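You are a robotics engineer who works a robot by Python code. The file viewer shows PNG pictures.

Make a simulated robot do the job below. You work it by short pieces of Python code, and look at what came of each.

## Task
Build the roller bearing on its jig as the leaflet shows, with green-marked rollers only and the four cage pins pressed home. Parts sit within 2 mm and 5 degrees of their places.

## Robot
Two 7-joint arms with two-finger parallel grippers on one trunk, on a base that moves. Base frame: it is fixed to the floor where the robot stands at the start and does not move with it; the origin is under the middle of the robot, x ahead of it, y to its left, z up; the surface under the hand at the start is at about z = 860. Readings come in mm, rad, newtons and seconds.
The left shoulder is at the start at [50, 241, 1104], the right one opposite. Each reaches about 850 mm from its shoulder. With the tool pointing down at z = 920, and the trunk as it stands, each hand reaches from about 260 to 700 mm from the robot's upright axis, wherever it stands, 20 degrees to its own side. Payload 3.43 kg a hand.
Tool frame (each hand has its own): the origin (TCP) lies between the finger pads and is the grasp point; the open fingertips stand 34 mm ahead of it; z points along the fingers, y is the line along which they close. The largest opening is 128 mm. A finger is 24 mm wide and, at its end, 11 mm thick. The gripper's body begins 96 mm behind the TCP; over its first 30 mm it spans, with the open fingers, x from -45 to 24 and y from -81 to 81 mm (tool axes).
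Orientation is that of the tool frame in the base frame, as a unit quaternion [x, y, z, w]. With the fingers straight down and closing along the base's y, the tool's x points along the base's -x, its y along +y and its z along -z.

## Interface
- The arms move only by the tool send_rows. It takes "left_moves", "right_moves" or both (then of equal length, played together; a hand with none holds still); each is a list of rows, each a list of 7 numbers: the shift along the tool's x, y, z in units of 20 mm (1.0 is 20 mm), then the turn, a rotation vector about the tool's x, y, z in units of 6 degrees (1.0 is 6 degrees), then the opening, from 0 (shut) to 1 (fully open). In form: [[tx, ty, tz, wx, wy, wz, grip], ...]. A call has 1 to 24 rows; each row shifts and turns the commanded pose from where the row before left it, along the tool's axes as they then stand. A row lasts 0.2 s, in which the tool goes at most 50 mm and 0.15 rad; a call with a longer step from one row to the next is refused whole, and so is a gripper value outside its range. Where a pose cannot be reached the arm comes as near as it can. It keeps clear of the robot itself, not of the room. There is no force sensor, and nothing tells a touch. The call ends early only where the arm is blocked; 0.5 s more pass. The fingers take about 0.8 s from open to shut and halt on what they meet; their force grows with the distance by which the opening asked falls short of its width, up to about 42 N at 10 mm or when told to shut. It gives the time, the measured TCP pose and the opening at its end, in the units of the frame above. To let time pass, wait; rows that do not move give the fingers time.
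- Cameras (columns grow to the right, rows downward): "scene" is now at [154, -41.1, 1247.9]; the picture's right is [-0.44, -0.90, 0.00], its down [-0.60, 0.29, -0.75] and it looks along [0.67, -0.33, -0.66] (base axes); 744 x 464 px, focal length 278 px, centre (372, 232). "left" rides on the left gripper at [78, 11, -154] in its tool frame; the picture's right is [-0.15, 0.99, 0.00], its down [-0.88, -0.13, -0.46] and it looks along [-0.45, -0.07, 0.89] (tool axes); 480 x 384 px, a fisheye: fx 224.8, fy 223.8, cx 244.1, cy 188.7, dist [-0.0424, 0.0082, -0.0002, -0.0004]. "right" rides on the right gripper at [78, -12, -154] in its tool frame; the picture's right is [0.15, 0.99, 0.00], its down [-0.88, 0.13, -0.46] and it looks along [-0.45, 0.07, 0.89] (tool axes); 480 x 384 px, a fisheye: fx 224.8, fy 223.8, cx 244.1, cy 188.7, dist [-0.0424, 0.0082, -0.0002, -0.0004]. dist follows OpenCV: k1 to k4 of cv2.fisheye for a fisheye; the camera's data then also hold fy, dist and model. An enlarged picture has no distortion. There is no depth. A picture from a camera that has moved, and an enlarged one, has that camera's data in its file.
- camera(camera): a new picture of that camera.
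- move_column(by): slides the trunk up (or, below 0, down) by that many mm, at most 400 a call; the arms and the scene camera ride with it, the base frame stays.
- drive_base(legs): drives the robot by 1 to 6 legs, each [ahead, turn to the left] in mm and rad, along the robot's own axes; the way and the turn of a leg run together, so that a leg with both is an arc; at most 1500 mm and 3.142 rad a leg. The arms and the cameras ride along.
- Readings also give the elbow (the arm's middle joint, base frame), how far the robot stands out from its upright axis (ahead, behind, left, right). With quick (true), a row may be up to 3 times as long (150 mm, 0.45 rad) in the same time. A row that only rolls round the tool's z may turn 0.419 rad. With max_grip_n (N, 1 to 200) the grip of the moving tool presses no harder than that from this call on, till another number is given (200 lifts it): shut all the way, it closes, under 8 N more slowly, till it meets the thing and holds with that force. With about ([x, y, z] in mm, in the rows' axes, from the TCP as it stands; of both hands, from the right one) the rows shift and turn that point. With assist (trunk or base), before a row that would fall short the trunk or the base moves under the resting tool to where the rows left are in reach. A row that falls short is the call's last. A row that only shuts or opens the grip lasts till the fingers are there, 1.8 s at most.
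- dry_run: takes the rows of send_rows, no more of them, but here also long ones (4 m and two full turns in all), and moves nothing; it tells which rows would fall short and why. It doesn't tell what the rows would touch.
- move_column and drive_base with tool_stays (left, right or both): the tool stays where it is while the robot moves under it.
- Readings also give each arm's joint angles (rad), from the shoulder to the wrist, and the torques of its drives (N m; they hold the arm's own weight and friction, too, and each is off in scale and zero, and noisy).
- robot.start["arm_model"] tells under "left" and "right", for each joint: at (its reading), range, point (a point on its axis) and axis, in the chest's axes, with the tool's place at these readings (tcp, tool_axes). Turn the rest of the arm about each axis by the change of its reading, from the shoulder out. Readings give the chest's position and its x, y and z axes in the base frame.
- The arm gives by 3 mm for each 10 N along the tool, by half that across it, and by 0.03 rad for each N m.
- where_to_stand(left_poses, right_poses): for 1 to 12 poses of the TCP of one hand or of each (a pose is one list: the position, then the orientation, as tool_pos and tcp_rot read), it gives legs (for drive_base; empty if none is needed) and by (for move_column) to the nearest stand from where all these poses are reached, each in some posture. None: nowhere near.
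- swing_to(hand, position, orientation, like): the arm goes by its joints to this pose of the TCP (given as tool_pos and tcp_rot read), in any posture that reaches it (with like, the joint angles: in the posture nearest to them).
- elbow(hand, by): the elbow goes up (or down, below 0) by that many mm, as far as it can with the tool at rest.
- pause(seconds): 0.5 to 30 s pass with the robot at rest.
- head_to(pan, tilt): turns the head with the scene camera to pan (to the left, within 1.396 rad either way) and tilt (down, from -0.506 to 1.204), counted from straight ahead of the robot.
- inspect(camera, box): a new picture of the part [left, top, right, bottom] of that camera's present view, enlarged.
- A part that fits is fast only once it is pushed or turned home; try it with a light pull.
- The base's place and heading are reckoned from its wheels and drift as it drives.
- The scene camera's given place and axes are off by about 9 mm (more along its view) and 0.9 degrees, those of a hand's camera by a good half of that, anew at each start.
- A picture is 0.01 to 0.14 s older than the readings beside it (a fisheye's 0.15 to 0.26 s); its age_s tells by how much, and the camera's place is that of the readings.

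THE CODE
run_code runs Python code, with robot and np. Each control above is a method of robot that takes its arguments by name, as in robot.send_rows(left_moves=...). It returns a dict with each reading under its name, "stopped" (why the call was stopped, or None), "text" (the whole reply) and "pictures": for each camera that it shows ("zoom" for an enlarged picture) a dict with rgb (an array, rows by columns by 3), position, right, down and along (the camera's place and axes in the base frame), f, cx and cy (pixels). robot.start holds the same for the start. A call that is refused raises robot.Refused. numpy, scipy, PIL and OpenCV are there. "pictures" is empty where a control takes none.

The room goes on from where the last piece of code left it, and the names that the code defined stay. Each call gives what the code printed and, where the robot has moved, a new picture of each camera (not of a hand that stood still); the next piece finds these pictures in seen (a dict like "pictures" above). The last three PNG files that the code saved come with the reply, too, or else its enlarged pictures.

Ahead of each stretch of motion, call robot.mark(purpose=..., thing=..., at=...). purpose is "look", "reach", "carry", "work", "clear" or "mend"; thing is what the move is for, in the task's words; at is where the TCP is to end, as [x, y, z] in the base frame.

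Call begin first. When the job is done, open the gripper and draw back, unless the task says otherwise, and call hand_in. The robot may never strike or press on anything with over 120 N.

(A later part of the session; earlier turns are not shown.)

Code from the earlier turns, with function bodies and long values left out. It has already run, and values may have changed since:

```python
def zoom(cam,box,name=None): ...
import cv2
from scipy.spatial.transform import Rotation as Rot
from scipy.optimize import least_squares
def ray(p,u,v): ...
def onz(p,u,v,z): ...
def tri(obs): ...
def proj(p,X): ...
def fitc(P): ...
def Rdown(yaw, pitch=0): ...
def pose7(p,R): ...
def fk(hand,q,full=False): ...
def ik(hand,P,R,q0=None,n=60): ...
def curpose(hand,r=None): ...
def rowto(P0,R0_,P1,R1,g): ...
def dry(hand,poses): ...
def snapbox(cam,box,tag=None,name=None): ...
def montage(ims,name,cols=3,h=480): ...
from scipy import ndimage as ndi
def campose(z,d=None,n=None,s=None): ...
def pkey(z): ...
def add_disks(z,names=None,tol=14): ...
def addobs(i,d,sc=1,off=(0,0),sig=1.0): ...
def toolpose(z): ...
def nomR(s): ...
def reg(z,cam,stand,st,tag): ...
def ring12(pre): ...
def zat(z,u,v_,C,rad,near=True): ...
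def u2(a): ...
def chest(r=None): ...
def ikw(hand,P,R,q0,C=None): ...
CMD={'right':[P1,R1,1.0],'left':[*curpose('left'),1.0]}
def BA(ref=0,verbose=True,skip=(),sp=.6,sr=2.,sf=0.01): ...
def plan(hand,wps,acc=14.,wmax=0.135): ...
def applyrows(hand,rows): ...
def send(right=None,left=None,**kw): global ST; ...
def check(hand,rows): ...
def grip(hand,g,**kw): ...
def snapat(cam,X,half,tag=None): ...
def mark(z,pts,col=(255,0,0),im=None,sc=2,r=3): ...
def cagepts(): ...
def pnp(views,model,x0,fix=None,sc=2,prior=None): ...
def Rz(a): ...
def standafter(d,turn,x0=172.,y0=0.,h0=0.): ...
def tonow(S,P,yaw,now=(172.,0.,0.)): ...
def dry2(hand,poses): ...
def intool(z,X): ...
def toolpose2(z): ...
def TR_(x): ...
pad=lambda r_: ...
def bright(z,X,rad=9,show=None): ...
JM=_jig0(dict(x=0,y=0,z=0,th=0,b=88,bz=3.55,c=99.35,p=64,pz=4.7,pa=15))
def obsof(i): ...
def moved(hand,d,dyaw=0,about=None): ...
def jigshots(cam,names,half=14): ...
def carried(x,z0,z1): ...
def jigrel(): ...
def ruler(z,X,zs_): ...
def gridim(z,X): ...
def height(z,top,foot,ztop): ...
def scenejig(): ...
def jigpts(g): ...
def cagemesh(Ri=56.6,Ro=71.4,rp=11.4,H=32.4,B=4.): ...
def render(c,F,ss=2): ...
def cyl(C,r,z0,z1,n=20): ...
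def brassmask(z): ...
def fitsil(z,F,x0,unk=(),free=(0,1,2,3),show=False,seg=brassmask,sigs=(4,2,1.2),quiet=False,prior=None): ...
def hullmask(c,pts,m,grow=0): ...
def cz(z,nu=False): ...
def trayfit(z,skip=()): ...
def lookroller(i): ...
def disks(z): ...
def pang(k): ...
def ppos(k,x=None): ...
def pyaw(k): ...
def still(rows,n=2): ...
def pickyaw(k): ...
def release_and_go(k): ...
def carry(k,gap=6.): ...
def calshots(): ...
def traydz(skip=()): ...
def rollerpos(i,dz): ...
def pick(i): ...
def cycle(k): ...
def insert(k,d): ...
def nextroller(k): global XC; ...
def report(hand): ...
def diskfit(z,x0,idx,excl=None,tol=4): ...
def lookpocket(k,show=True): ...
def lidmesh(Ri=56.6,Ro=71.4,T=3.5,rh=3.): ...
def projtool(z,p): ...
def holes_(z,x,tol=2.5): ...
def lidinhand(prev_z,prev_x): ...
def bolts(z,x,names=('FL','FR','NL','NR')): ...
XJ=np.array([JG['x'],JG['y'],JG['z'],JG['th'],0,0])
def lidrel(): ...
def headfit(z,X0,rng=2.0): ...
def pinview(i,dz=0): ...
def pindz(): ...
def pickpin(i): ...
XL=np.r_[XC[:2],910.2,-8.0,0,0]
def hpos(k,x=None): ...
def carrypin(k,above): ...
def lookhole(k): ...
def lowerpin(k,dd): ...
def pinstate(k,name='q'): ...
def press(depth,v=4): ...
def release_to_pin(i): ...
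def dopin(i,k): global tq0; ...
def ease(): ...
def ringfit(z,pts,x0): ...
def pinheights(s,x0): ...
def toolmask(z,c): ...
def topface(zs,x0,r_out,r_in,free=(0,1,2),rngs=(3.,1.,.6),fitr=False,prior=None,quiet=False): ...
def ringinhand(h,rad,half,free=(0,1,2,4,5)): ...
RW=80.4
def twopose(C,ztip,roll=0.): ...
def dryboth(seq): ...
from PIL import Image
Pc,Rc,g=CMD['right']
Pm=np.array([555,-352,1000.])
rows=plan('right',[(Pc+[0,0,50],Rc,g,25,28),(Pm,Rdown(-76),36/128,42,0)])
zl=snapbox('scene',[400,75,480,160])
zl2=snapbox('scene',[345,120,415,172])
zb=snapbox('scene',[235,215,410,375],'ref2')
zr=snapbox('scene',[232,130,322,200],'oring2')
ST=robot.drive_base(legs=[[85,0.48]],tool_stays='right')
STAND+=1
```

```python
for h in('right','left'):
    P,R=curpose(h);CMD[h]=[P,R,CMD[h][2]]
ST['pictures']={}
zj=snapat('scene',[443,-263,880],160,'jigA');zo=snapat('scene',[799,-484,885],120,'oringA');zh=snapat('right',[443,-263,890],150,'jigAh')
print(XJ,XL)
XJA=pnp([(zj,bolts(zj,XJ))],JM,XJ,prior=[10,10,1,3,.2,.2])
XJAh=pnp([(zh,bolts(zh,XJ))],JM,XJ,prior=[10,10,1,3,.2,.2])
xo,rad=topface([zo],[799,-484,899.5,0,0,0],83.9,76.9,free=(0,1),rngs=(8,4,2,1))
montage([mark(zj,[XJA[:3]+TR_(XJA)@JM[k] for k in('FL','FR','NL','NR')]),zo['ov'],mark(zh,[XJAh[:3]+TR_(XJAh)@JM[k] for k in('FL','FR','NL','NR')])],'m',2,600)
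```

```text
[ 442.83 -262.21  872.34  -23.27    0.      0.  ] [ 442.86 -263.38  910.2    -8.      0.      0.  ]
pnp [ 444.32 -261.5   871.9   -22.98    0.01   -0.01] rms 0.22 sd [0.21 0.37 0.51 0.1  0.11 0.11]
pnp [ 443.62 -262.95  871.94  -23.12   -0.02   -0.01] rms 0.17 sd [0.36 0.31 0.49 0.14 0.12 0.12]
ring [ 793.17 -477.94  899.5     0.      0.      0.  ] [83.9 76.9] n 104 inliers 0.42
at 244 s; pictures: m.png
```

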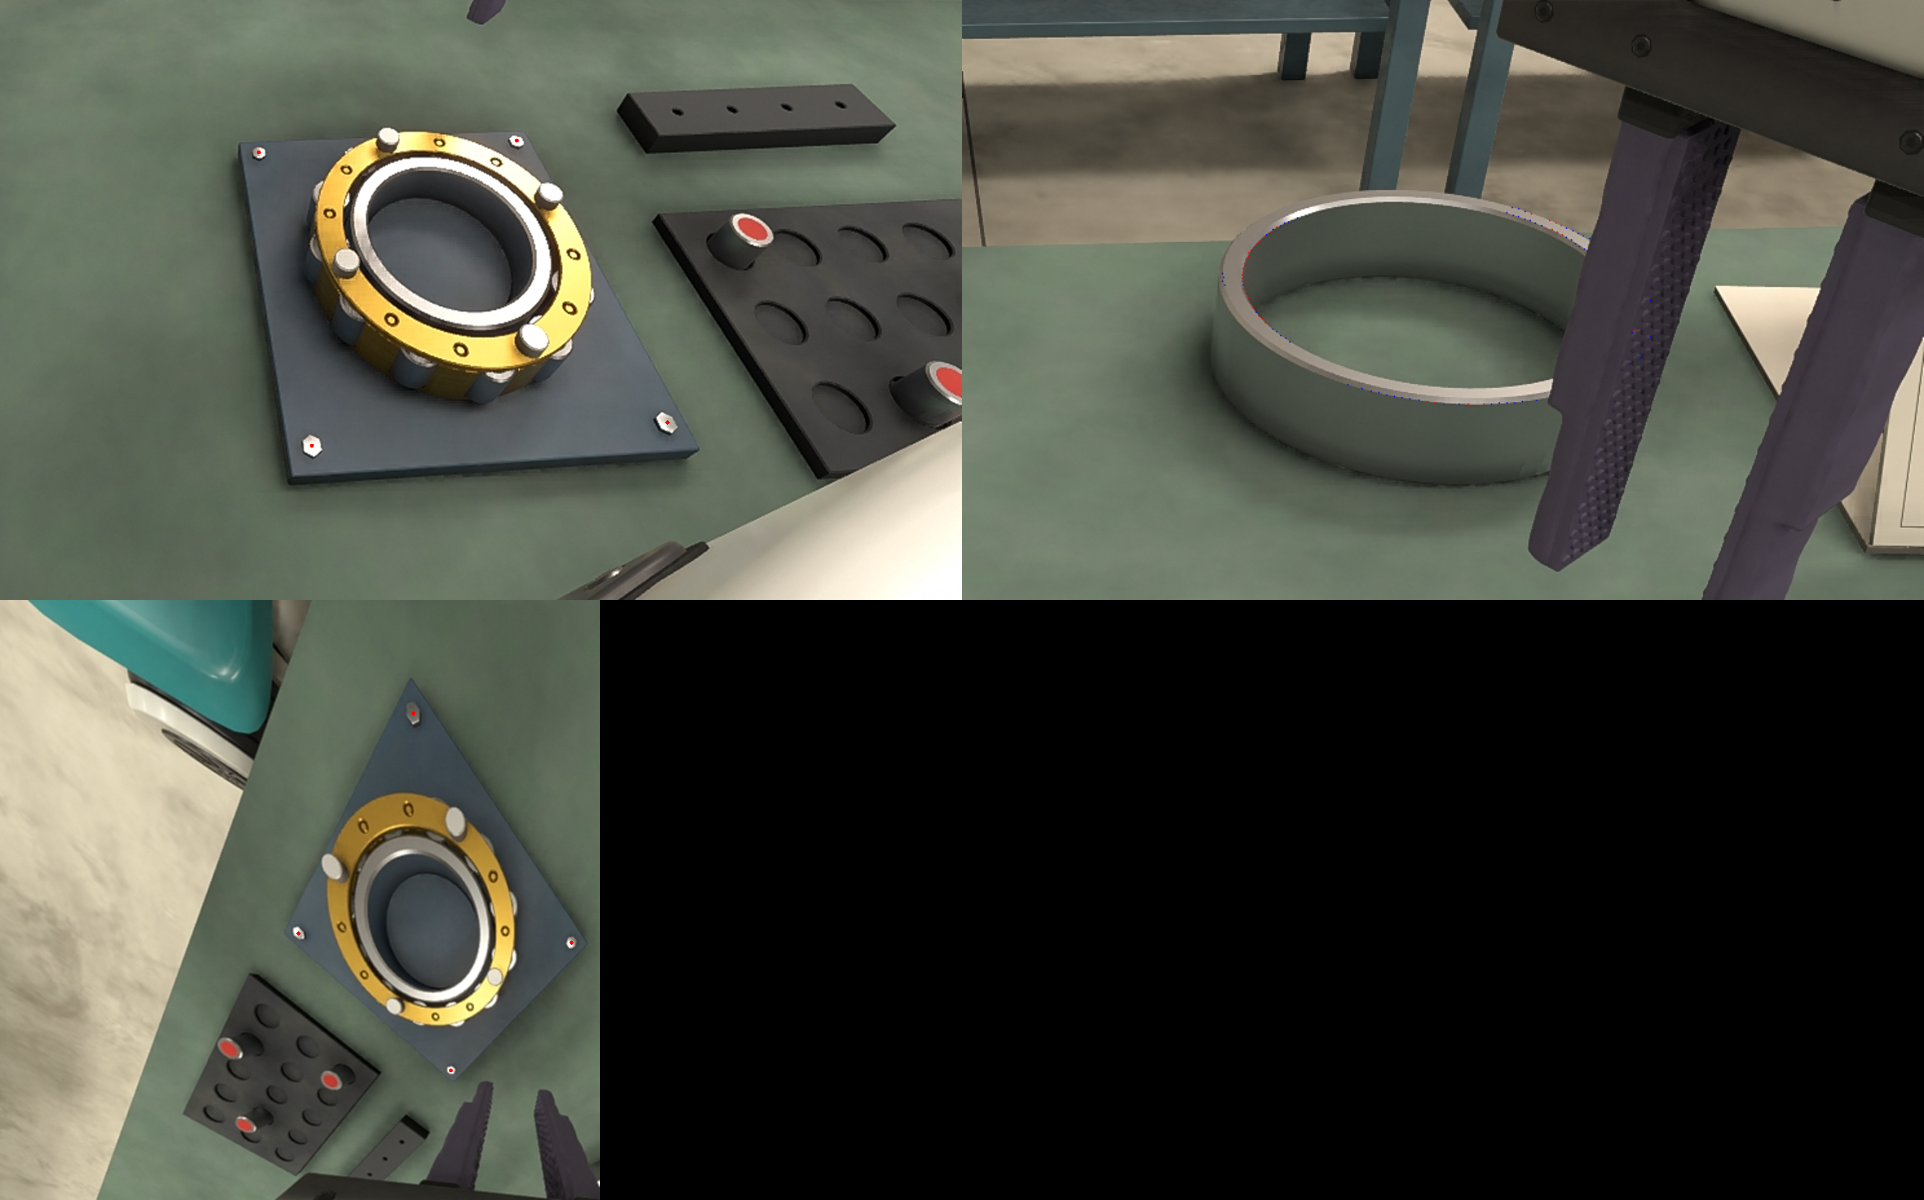

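```python
CJ=np.array([443.8,-262.5])
for ga in (52,40,60,112):
    GA=ga
    for sp in ([524,-75],):
        seq=[twopose(sp,960),twopose(sp,893),twopose(sp,965),twopose(CJ,965),twopose(CJ,912)]
        print(ga,sp,dryboth(seq))
GA=52.
for h in('left','right'):
    P,R=twopose(CJ,912)[h];print(h,P,ikw(h,P,R,np.array(ST[h+'_joint angles'])))
```

```text
52 [524, -75] left hand would fall short: row 4, 5 (row 4: the arm would meet the robot's body; short by 38.0 mm and 0.0 rad; no clear posture reaches the last pose from here; it does with the tool turned by [-0.209, 0.157, 0.0] rad about the base axes; with assist the robot looks for a place from which the rows are in reach)
right hand would fall short: row 5 (row 5: joint 4 at its end (1 is at the shoulder); short by 34.0 mm and 0.0 rad; the last pose is in reach with the trunk moved by -50.0 mm; with assist the robot looks for a place from which the rows are in reach)
40 [524, -75] left hand would fall short: row 4, 5 (row 4: the arm would meet the robot's body; short by 51.0 mm and 0.0 rad; no clear posture reaches the last pose from here; it does with the tool turned by [-0.192, -0.175, 0.0] rad about the base axes; with assist the robot looks for a place from which the rows are in reach)
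right hand would fall short: row 4, 5 (row 4: joint 4 at its end (1 is at the shoulder); short by 21.0 mm and 0.0 rad; the last pose is in reach with the trunk moved by -100.0 mm; with assist the robot looks for a place from which the rows are in reach)
60 [524, -75] left hand would fall short: row 4, 5 (row 4: the arm would meet the robot's body; short by 31.0 mm and 0.0 rad; no clear posture reaches the last pose from here; it does with the tool turned by [-0.227, 0.14, 0.0] rad about the base axes; with assist the robot looks for a place from which the rows are in reach)
right hand would fall short: row 5 (row 5: joint 4 at its end (1 is at the shoulder); short by 8.0 mm and 0.0 rad; the last pose is in reach with the trunk moved by -50.0 mm; with assist the robot looks for a place from which the rows are in reach)
112 [524, -75] left hand would fall short: row 4, 5 (row 4: the arm would meet the robot's body; short by 39.0 mm and 0.0 rad; no clear posture reaches the last pose from here; it does with the tool turned by [-0.244, 0.105, 0.0] rad about the base axes; with assist the robot looks for a place from which the rows are in reach)
left [ 493.3  -199.14  945.8 ] (array([ 1.89, -0.4 , -1.6 ,  1.22,  1.9 , -1.53,  0.94]), np.float64(8.038873388460929e-14), np.float64(0.006293156510054465), array([314.57, 103.37,  86.72]))
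right [ 394.3  -325.86  945.8 ] (array([ 1.8 ,  1.65, -1.37,  2.51,  1.93, -1.82,  1.63]), np.float64(14.370384320835841), np.float64(0.0), array([  44.76, -551.75,    2.81]))
at 244 s; pictures: scene
```

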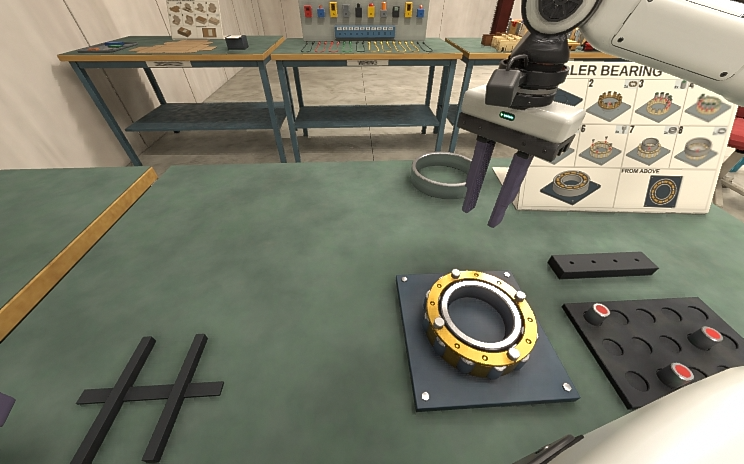

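```python
OC=np.array([795.,-480.]);YO=-90.
Ph=np.r_[OC-RW*u2(YO+90),948]
rows=still(plan('right',[(Ph+[-12,10,35],Rdown(YO),36/128,40,30),(Ph,Rdown(YO),36/128,20,0)]))
if check('right',rows):
    robot.mark(purpose='reach',thing='outer ring',at=[*Ph[:2].tolist(),897])
    send(right=rows)
    zh=snapat('right',np.r_[OC,895],105,'oringh');zs=snapat('scene',np.r_[OC,895],125,'orings')
    xo,rad=topface([zh],np.r_[OC,899.5,0,0,0],83.9,76.9,free=(0,1),rngs=(8,4,2,1))
    montage([zh['ov'],zs['rgb']],'m',2,700)
```

```text
11 rows: every row is in reach
  right t 246.6 at [ 713.1 -482.5  949. ] err [-1.5 -2.5  1. ] rot [-0.08  0.08 -0.08] open 36.0 tq [12.56 -1.99  5.11 -1.04 -0.04  0.03  0.12] 
ring [ 794.93 -481.71  899.5     0.      0.      0.  ] [83.9 76.9] n 100 inliers 0.52
at 247 s; pictures: scene, right, m.png
```

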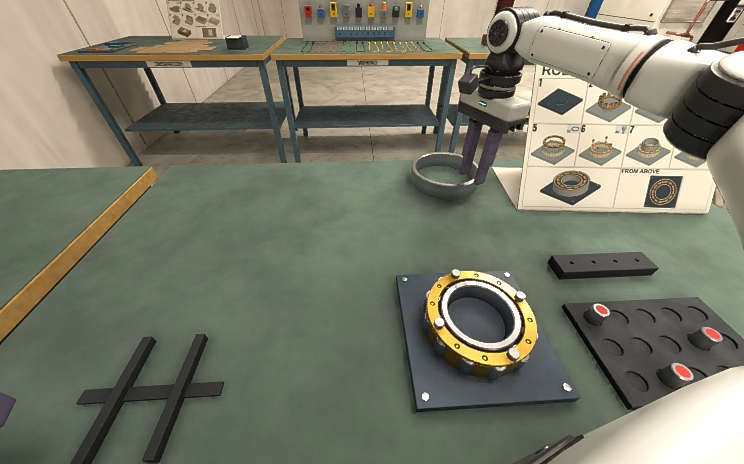

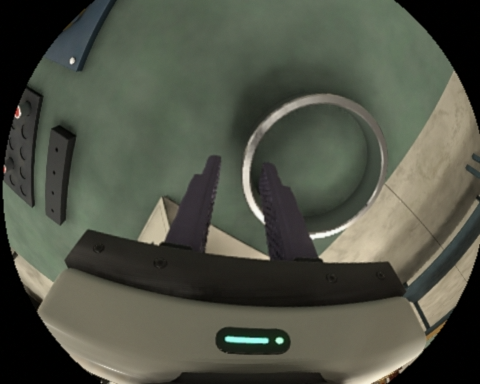

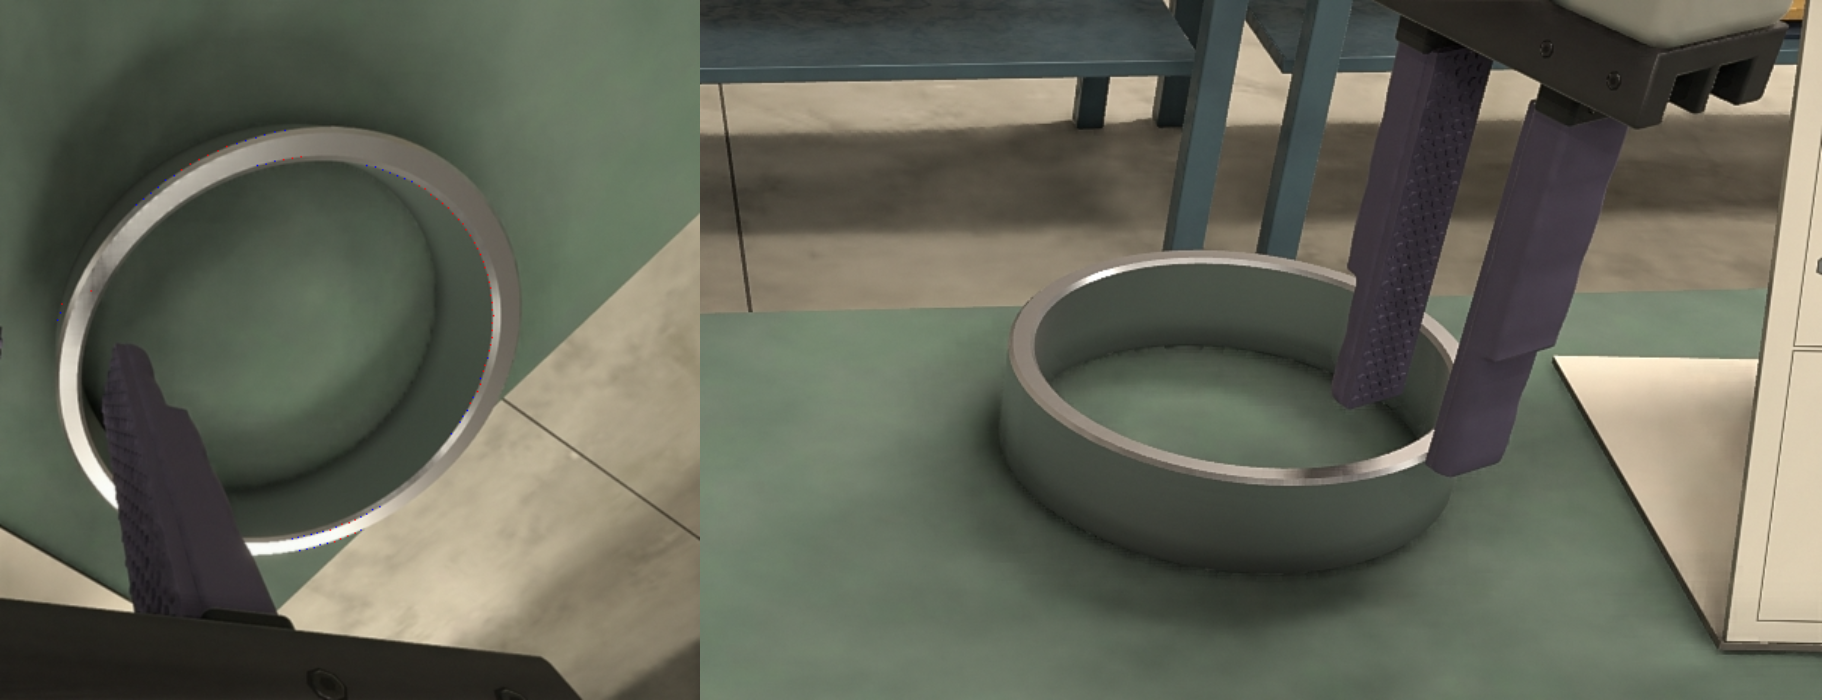

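```python
def bandfit(zs,x0,dims,free=(0,1,2),rngs=(3.,1.5,.8),fitd=(),prior=None,quiet=False,extra=None,sides=(0,1),thr=.05):
    """outline of the ring's bright top band, chamfers included; x=[x,y,ztop,-,tiltx,tilty], dims=[Ro,Ri,c]"""
    zs=zs if isinstance(zs,list) else [zs];x=np.array(x0,float);dm=np.array(dims,float);NA=240;an=np.linspace(0,2*np.pi,NA,endpoint=False);E=np.c_[np.cos(an),np.sin(an),0*an];free=list(free);fitd=list(fitd)
    pre=[(z,cz(z),np.log(ndi.gaussian_filter(z['rgb'][...,0].astype(float)*.5+z['rgb'][...,2]*.5,.7)+20)) for z in zs];pre=[(z,c,g,np.maximum(toolmask(z,c),extra(z,c) if extra else 0)) for z,c,g in pre]
    def rad2(y,O,D,dz):
        N=TR_(y)[:,2];c0=y[:3]-dz*N;t=((c0-O)@N)/(D@N);return np.linalg.norm(O+t[:,None]*D-c0,axis=1)
    def dist(y,d,O,D,J):
        a=rad2(y,O,D,0.);b=rad2(y,O,D,d[2])
        return np.where(J==0,np.minimum(a-(d[0]-d[2]),b-d[0]),np.maximum(a-(d[1]+d[2]),b-d[1]))
    for rg in rngs:
        pts=[]
        for n,(z,c,g,U_) in enumerate(pre):
            for j,sg in((0,-1),(1,1)):
                if j not in sides:continue
                Q0=x[:3]+(dm[j]*E)@TR_(x).T;D0=Q0-c['position'];D0/=np.linalg.norm(D0,axis=1)[:,None]
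                r0=dm[j]-dist(x,dm,np.tile(c['position'],(NA,1)),D0,np.full(NA,j))
                rs=r0[:,None]+np.arange(-rg-.3,rg+.31,.05)[None];Q=x[:3]+((rs[:,:,None]*E[:,None,:])@TR_(x).T);q=proj(c,Q.reshape(-1,3))-.5
                val=ndi.map_coordinates(g,[q[:,1],q[:,0]],order=1,cval=np.nan).reshape(NA,-1);bad=ndi.map_coordinates(U_,[q[:,1],q[:,0]],order=0,cval=1).reshape(NA,-1).max(1)>0
                gr=np.nan_to_num(sg*(val[:,10:]-val[:,:-10]));i=gr.argmax(1)
                for a_ in range(NA):
                    if not bad[a_] and gr[a_,i[a_]]>thr and 0<i[a_]<gr.shape[1]-1:pts.append((n,j,*(q.reshape(NA,-1,2)[a_,i[a_]+5]+.5)))
        rays=[ray(pre[n][1],u,v_) for n,j,u,v_ in pts];O=np.array([r_[0] for r_ in rays]);D=np.array([r_[1] for r_ in rays]);Jx=np.array([p[1] for p in pts])
        def res(p):
            y=x.copy();y[free]=p[:len(free)];d=dm.copy();d[fitd]=p[len(free):];e=dist(y,d,O,D,Jx)
            return np.r_[e,.45*((y-np.array(x0))/np.array(prior,float))[free]] if prior is not None else e
        s=least_squares(res,np.r_[x[free],dm[fitd]],loss='cauchy',f_scale=.25);x[free]=s.x[:len(free)];dm[fitd]=s.x[len(free):]
    e=s.fun[:len(pts)]
    if not quiet:print('band',x,dm,'n',len(pts),'inliers %.2f'%(abs(e)<.3).mean())
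    for n,z in enumerate(zs):
        im=z['rgb'].copy()
        for (m,j,u,v_),ee in zip(pts,e):
            if m==n:cv2.circle(im,(int(u),int(v_)),1,(255,0,0) if abs(ee)<.3 else (0,0,255),-1)
        z['ov']=im
    return x,dm
OD=np.array([85.4,75.4,1.5])
x1,_=bandfit([zh],xo,OD,free=(0,1))
x1,_=bandfit([zh],x1,OD,free=(0,1,2))
x2,d2=bandfit([zh],x1,OD,free=(0,1,2),fitd=(1,2))
x3,d3=bandfit([zs],x1,OD,free=(0,1),rngs=(5,3,1.5))
x4,d4=bandfit([zh,zs],x1,OD,free=(0,1,2),fitd=(0,1,2))
x1,_=bandfit([zh],x1,OD,free=(0,1,2))
P,R=curpose('right');print('ring in tool',R.T@(x1[:3]-P))
montage([zh['ov'],zs['ov']],'m',2,700)
```

```text
band [ 797.5 -481.2  899.5    0.     0.     0. ] [85.4 75.4  1.5] n 204 inliers 0.63
band [ 797.9  -480.97  898.3     0.      0.      0.  ] [85.4 75.4  1.5] n 259 inliers 0.59
band [ 799.05 -481.68  924.6     0.      0.      0.  ] [85.4  76.31 30.09] n 295 inliers 0.69
band [ 798.33 -479.98  898.3     0.      0.      0.  ] [85.4 75.4  1.5] n 327 inliers 0.39
band [ 798.52 -480.39  899.05    0.      0.      0.  ] [84.32 75.58  2.89] n 560 inliers 0.67
band [ 797.91 -480.96  898.29    0.      0.      0.  ] [85.4 75.4  1.5] n 258 inliers 0.60
ring in tool [ 1.73 84.88 50.59]
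at 247 s; pictures: m.png
```

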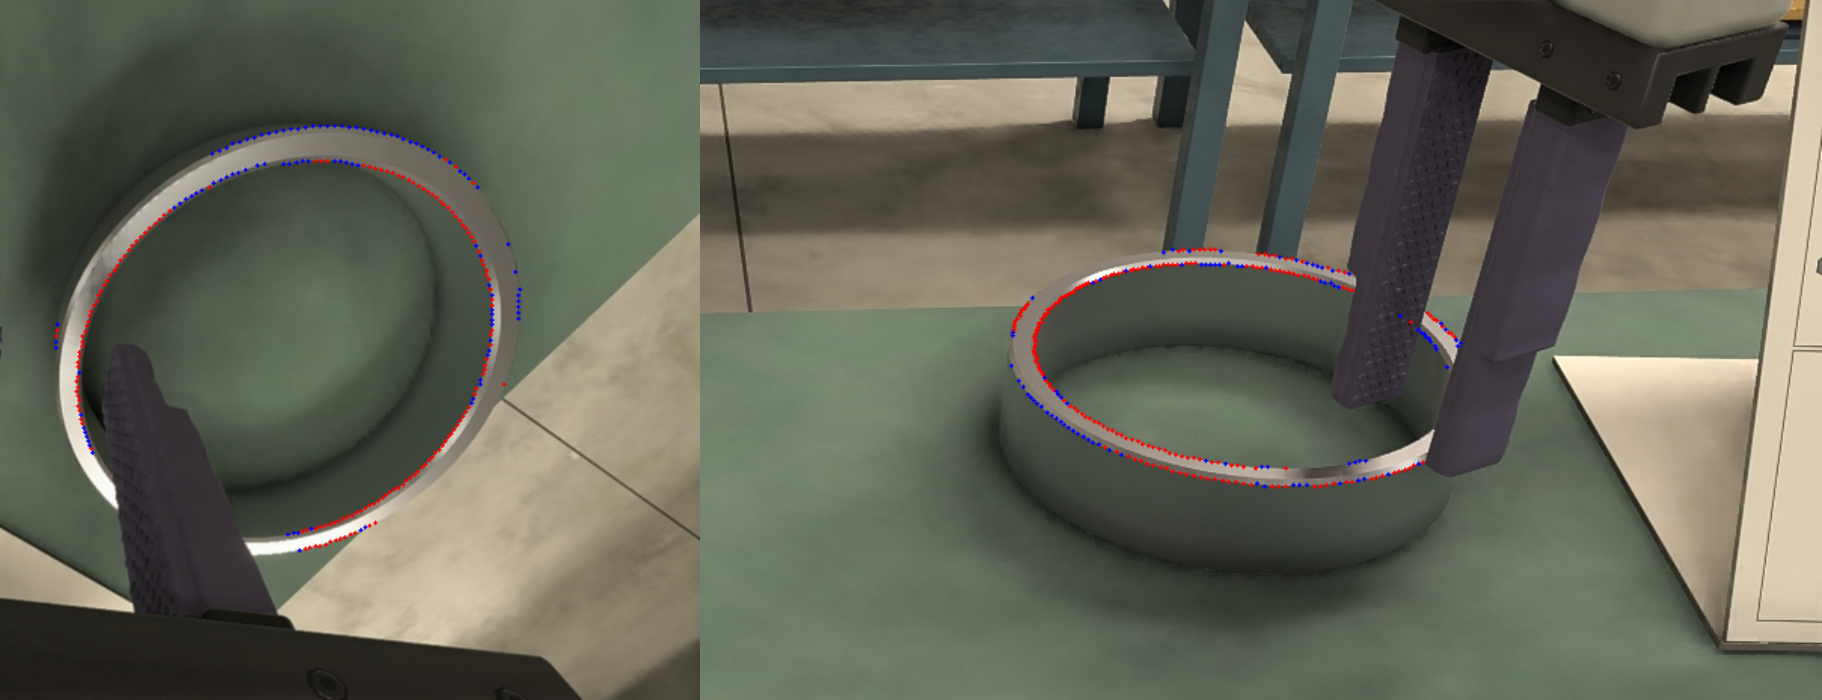

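```python
def drawring(z,x,circs,sc=2,step=3):
    im=cv2.resize(z['rgb'],None,fx=sc,fy=sc,interpolation=cv2.INTER_CUBIC);an=np.radians(np.arange(0,360,step));c=cz(z)
    for (r_,dz,col) in circs:
        for u,v_ in proj(c,x[:3]+np.c_[r_*np.cos(an),r_*np.sin(an),-dz+0*an]@TR_(x).T):
            if abs(u)<5000 and abs(v_)<5000:cv2.circle(im,(int(u*sc),int(v_*sc)),1,col,-1)
    return im
x5,d5=bandfit([zh,zs],[799,-481,899.3,0,0,0],[85,75.4,1.5],free=(0,1,2),fitd=(0,1),rngs=(4,3,2,1))
x6,d6=bandfit([zh],x5,d5,free=(0,1),fitd=(0,1),rngs=(3,2,1))
print(zh['rgb'].shape,zs['rgb'].shape)
cs=lambda d:[(d[0],d[2],(255,0,0)),(d[0]-d[2],0,(255,255,0)),(d[1]+d[2],0,(0,255,255)),(d[1],d[2],(255,0,255)),(d[0],38.5,(0,0,255)),(d[1],38.5,(0,255,0))]
Image.fromarray(drawring(zh,x6,cs(d6),sc=3)).save('a.png');Image.fromarray(drawring(zs,x5,cs(d5),sc=2)).save('b.png')
```

```text
band [ 799.54 -480.77  897.37    0.      0.      0.  ] [84.98 75.07  1.5 ] n 592 inliers 0.62
band [ 798.43 -481.13  897.37    0.      0.      0.  ] [84.82 75.8   1.5 ] n 302 inliers 0.66
(480, 480, 3) (464, 744, 3)
at 247 s; pictures: a.png, b.png
```

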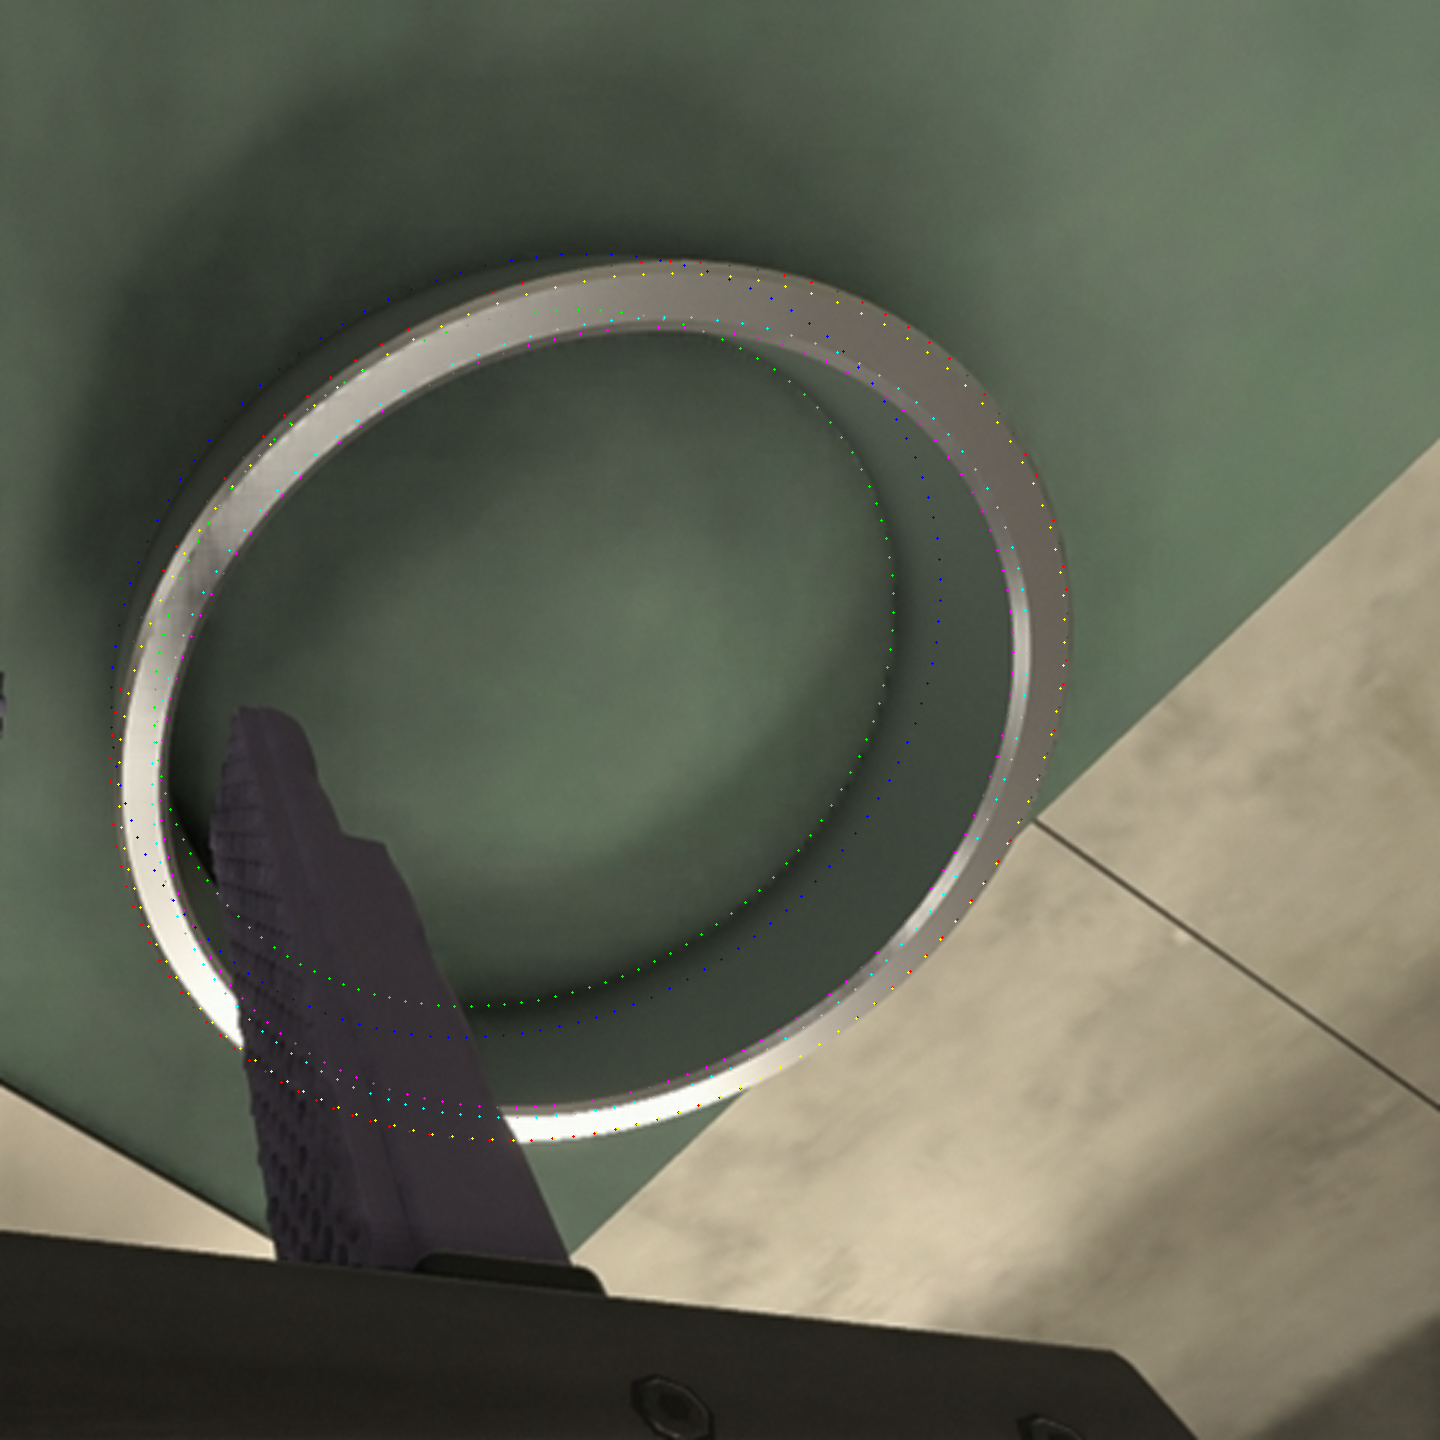

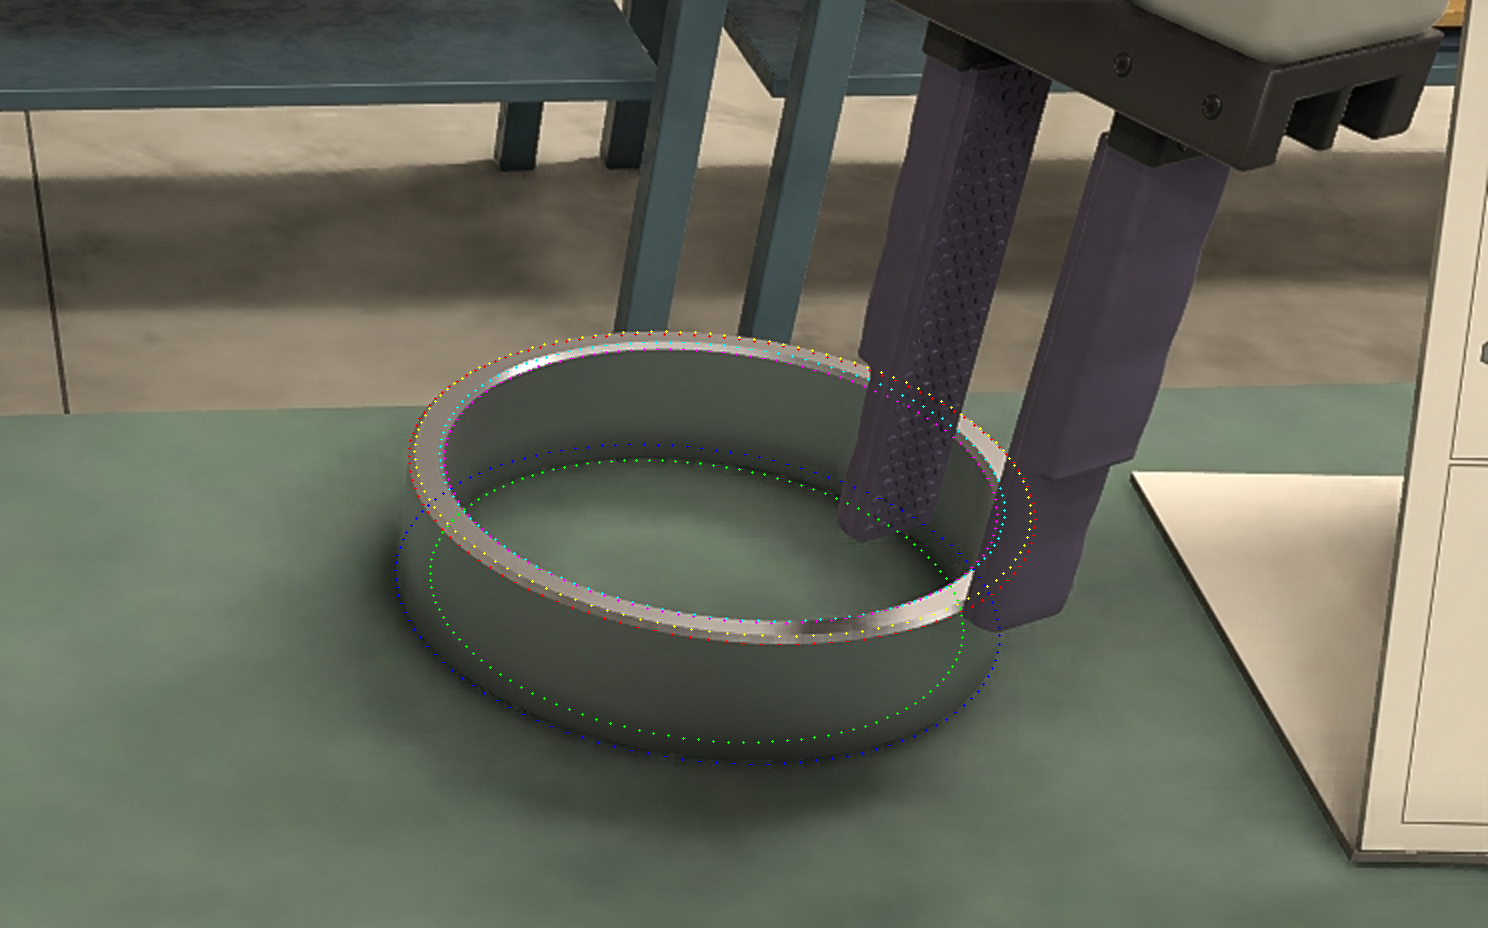

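```python
OC=np.array([798.6,-481.]);Pc,Rc,g=CMD['right'];err=curpose('right')[0]-Pc
Pg=np.array([718.4,-481.4,896.6])-err*[1,1,.5]
rows=plan('right',[(np.r_[Pg[:2],925],Rc,g,16,8),(Pg,Rc,26/128,12,0)],acc=10)
robot.mark(purpose='reach',thing='outer ring',at=[718.4,-481.4,896.6])
send(right=rows,max_grip_n=200)
P,R=curpose('right')
if not ST['stopped'] and abs(P[2]-Pg[2])<2.2:
    grip('right',0.)
    zg=snapat('right',np.r_[OC,895],105,'oringg');zs=snapat('scene',np.r_[OC,895],125,'orings')
    xg,_=bandfit([zg],np.r_[OC,898.5,0,0,0],[85,75.4,1.5],free=(0,1,2),rngs=(3,2,1))
    P,R=toolpose2(zg);HO=R.T@(xg[:3]-P);print('in hand',HO)
    montage([zg['ov'],zs['rgb']],'m',2,700)
```

```text
right t 248.3 at [ 718.7 -478.9  896.4] err [-1.2  0.   0.3] rot [-0.08  0.08 -0.16] open 26.1 tq [12.71 -1.07  5.18 -0.99  0.06 -0.06  0.08] 
  right t 249.3 at [ 718.8 -478.9  896.5] err [-1.1  0.   0.4] rot [-0.   -0.   -0.16] open 10.2 tq [12.38 -1.32  5.05 -1.18  0.05 -0.06  0.02] 
band [ 798.61 -481.49  897.71    0.      0.      0.  ] [85.  75.4  1.5] n 202 inliers 0.82
in hand [-0.14 79.81 -2.06]
at 249 s; pictures: scene, right, m.png
```

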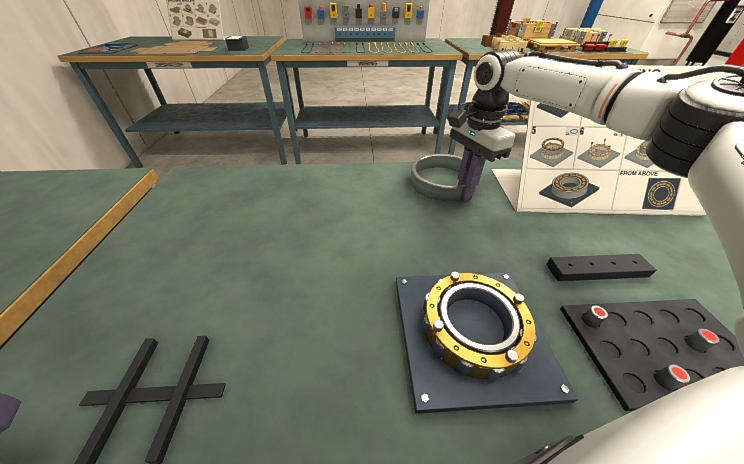

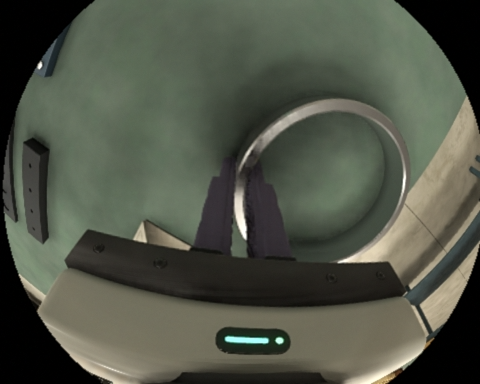

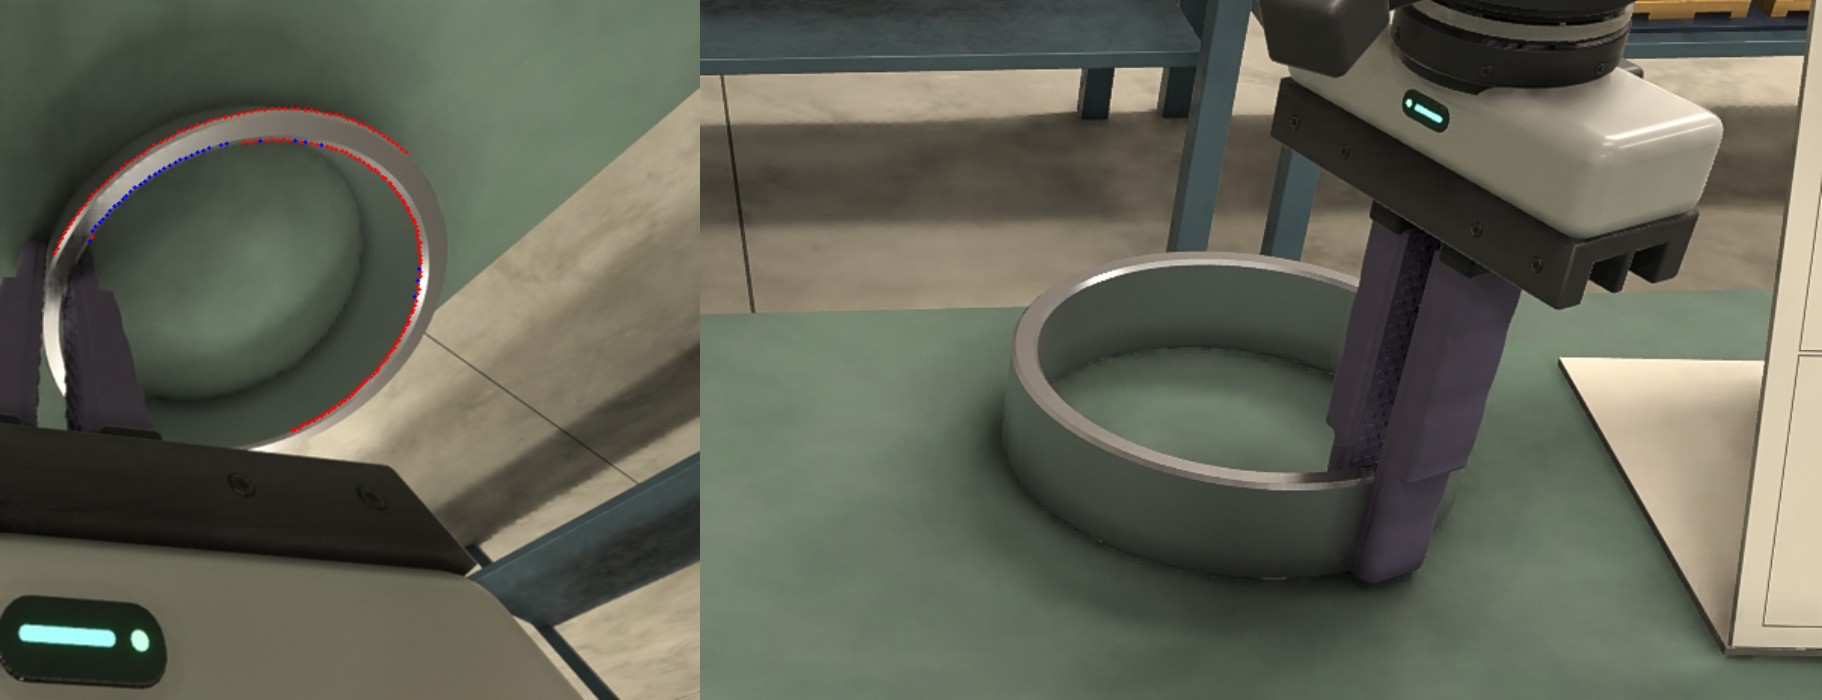

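```python
VERB=True;tq0=np.array(ST['right_joint torques'])
Pc,Rc,g=CMD['right'];R1=Rot.from_rotvec(np.radians([0,-2.5,0])).as_matrix()@Rc
rows=still(plan('right',[(Pc+[0,0,14],R1,0.,7,6),(Pc+[-4,5,32],R1,0.,10,0)],acc=5))
robot.mark(purpose='carry',thing='outer ring',at=[474.5,-138.4,897])
send(right=rows)
def oring_r(h,show=True):
    P,R=curpose('right');z=snapat('right',P+R@h,105,'oringg');P,R=toolpose2(z)
    tl=np.degrees(np.cross([0,0,1.],-R[:,2]))
    x,_=bandfit([z],np.r_[P+R@h,0,tl[0],tl[1]],[85,75.4,1.5],free=(0,1,2,4,5),rngs=(4,2.5,1.5,1))
    h2=R.T@(x[:3]-P);print('in hand',h2,'normal in tool',np.degrees(R.T@TR_(x)[:,2])[:2]);return z,x,h2
zg,xg,h2=oring_r(HO);zs=snapat('scene',xg[:3]-[0,0,15],125,'orings')
montage([zg['ov'],zs['rgb']],'m',2,700)
```

```text
right t 251.5 at [ 713.8 -475.4  927.4] err [-2.1 -1.5 -0.7] rot [-0.16  0.23 -0.17] open 10.3 tq [19.48 -3.12 10.06 -1.44 -0.1   1.23  0.11] 
band [ 793.44 -476.89  929.94    0.     -0.09   -2.48] [85.  75.4  1.5] n 200 inliers 0.78
in hand [ 0.08 80.4  -0.42] normal in tool [ 0.07 -0.3 ]
at 252 s; pictures: scene, right, m.png
```

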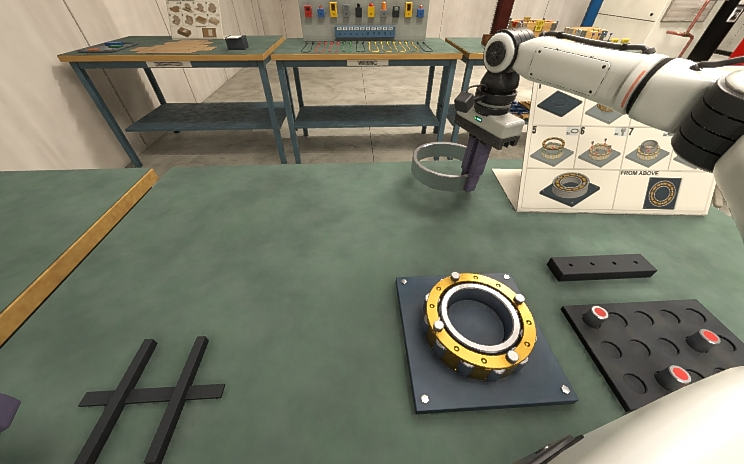

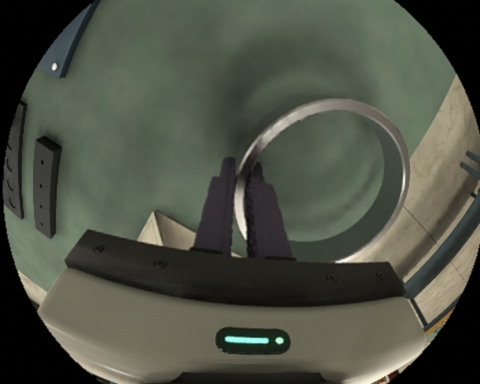

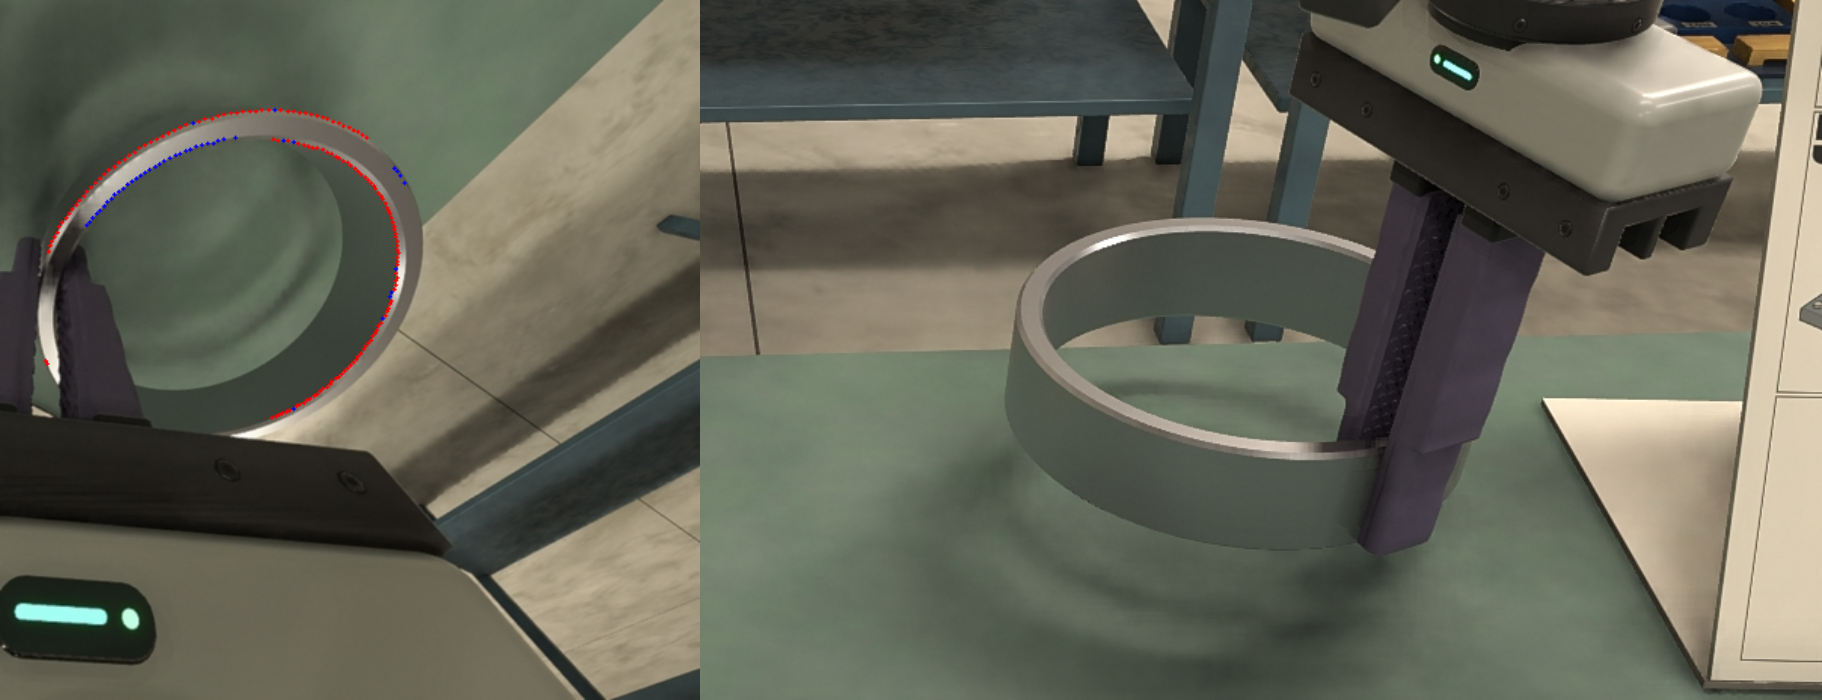

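```python
HO=h2.copy();VERB=False
Pm=np.array([565,-262,975.])
rows=plan('right',[(np.array([690,-440,975.]),Rdown(-84),0.,22,35),(Pm,Rdown(-56),0.,30,0)],acc=6,wmax=.08)
if check('right',rows):
    robot.mark(purpose='carry',thing='outer ring',at=[474.5,-138.4,897])
    send(right=rows)
    zg,xg,h2=oring_r(HO)
```

```text
14 rows: every row is in reach
  right t 254.8 at [ 563.9 -264.3  973.4] err [-1.1 -2.3 -1.6] rot [-0.67 -0.29  0.05] open 10.3 
band [ 629.56 -218.94  970.04    0.     -0.99   -0.91] [85.  75.4  1.5] n 210 inliers 0.68
in hand [ 0.07 81.01  0.64] normal in tool [ 0.66 -0.53]
at 255 s; pictures: scene, right, 851_zoom.png
```

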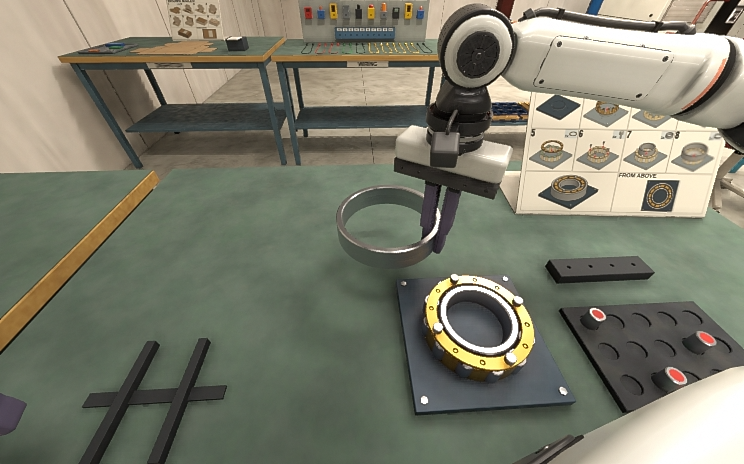

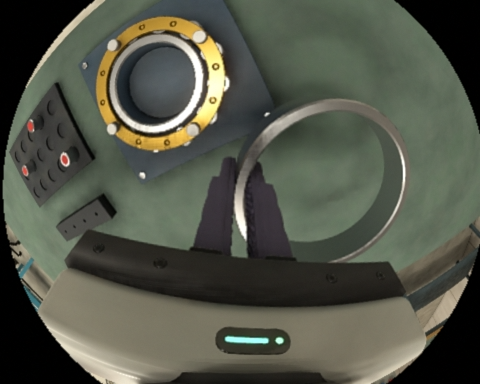

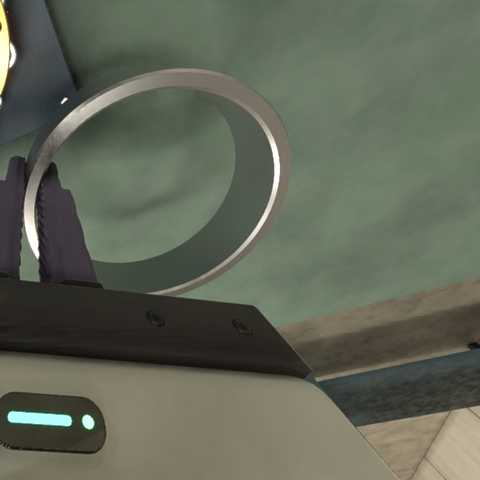

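```python
robot.mark(purpose='carry',thing='outer ring',at=[474.5,-138.4,897])
e0={h:(curpose(h),CMD[h][0].copy(),CMD[h][1].copy()) for h in('right','left')}
ST=robot.drive_base(legs=[[-85,-0.48]],tool_stays='right');STAND+=1
print(ST['text'])
for h in('right','left'):
    P,R=curpose(h);print(h,P,np.degrees(Rot.from_matrix(R@CMD[h][1].T).as_rotvec()))
```

```text
clock: 259.8
left_tool_pos: [518.4, 57.2, 999.2]
left_tcp_rot: [0.285, 0.958, -0.001, -0.002]
left_opening: 26.7
left_joint angles: [2.054, 1.018, -1.691, 2.117, 1.944, -1.689, 1.021]
left_joint torques: [8.79, -3.64, 5.17, -2.62, 0.07, 0.05, -0.05]
left_elbow: [508.9, 355.0, 1191.3]
right_tool_pos: [559.8, -269.6, 973.4]
right_tcp_rot: [0.474, 0.881, 0.002, 0.002]
right_opening: 10.3
right_joint angles: [1.817, 0.108, -1.669, 1.023, 1.815, -1.632, 1.405]
right_joint torques: [22.14, 2.24, 9.32, -3.2, 0.25, 0.96, 0.06]
right_elbow: [278.1, -373.8, 1185.0]
trunk travel left (down, up): [-283.0, 118.0]
robot x, y, heading: [88.7, 22.2, -0.494]
stands out: [604.0, 280.0, 556.0, 321.0]
chest position: [89.6, 17.7, 1111.2]
chest axes: [[0.8806, -0.4739, -0.0014], [0.4739, 0.8806, -0.0002], [0.0013, -0.0005, 1.0]]
head pan, tilt: [-0.456, 0.726]
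right [ 559.8 -269.6  973.4] [ 0.09 -0.31 -0.56]
left [518.4  57.2 999.2] [ -0.03   0.09 -27.98]
at 260 s; pictures: scene, right, left
```

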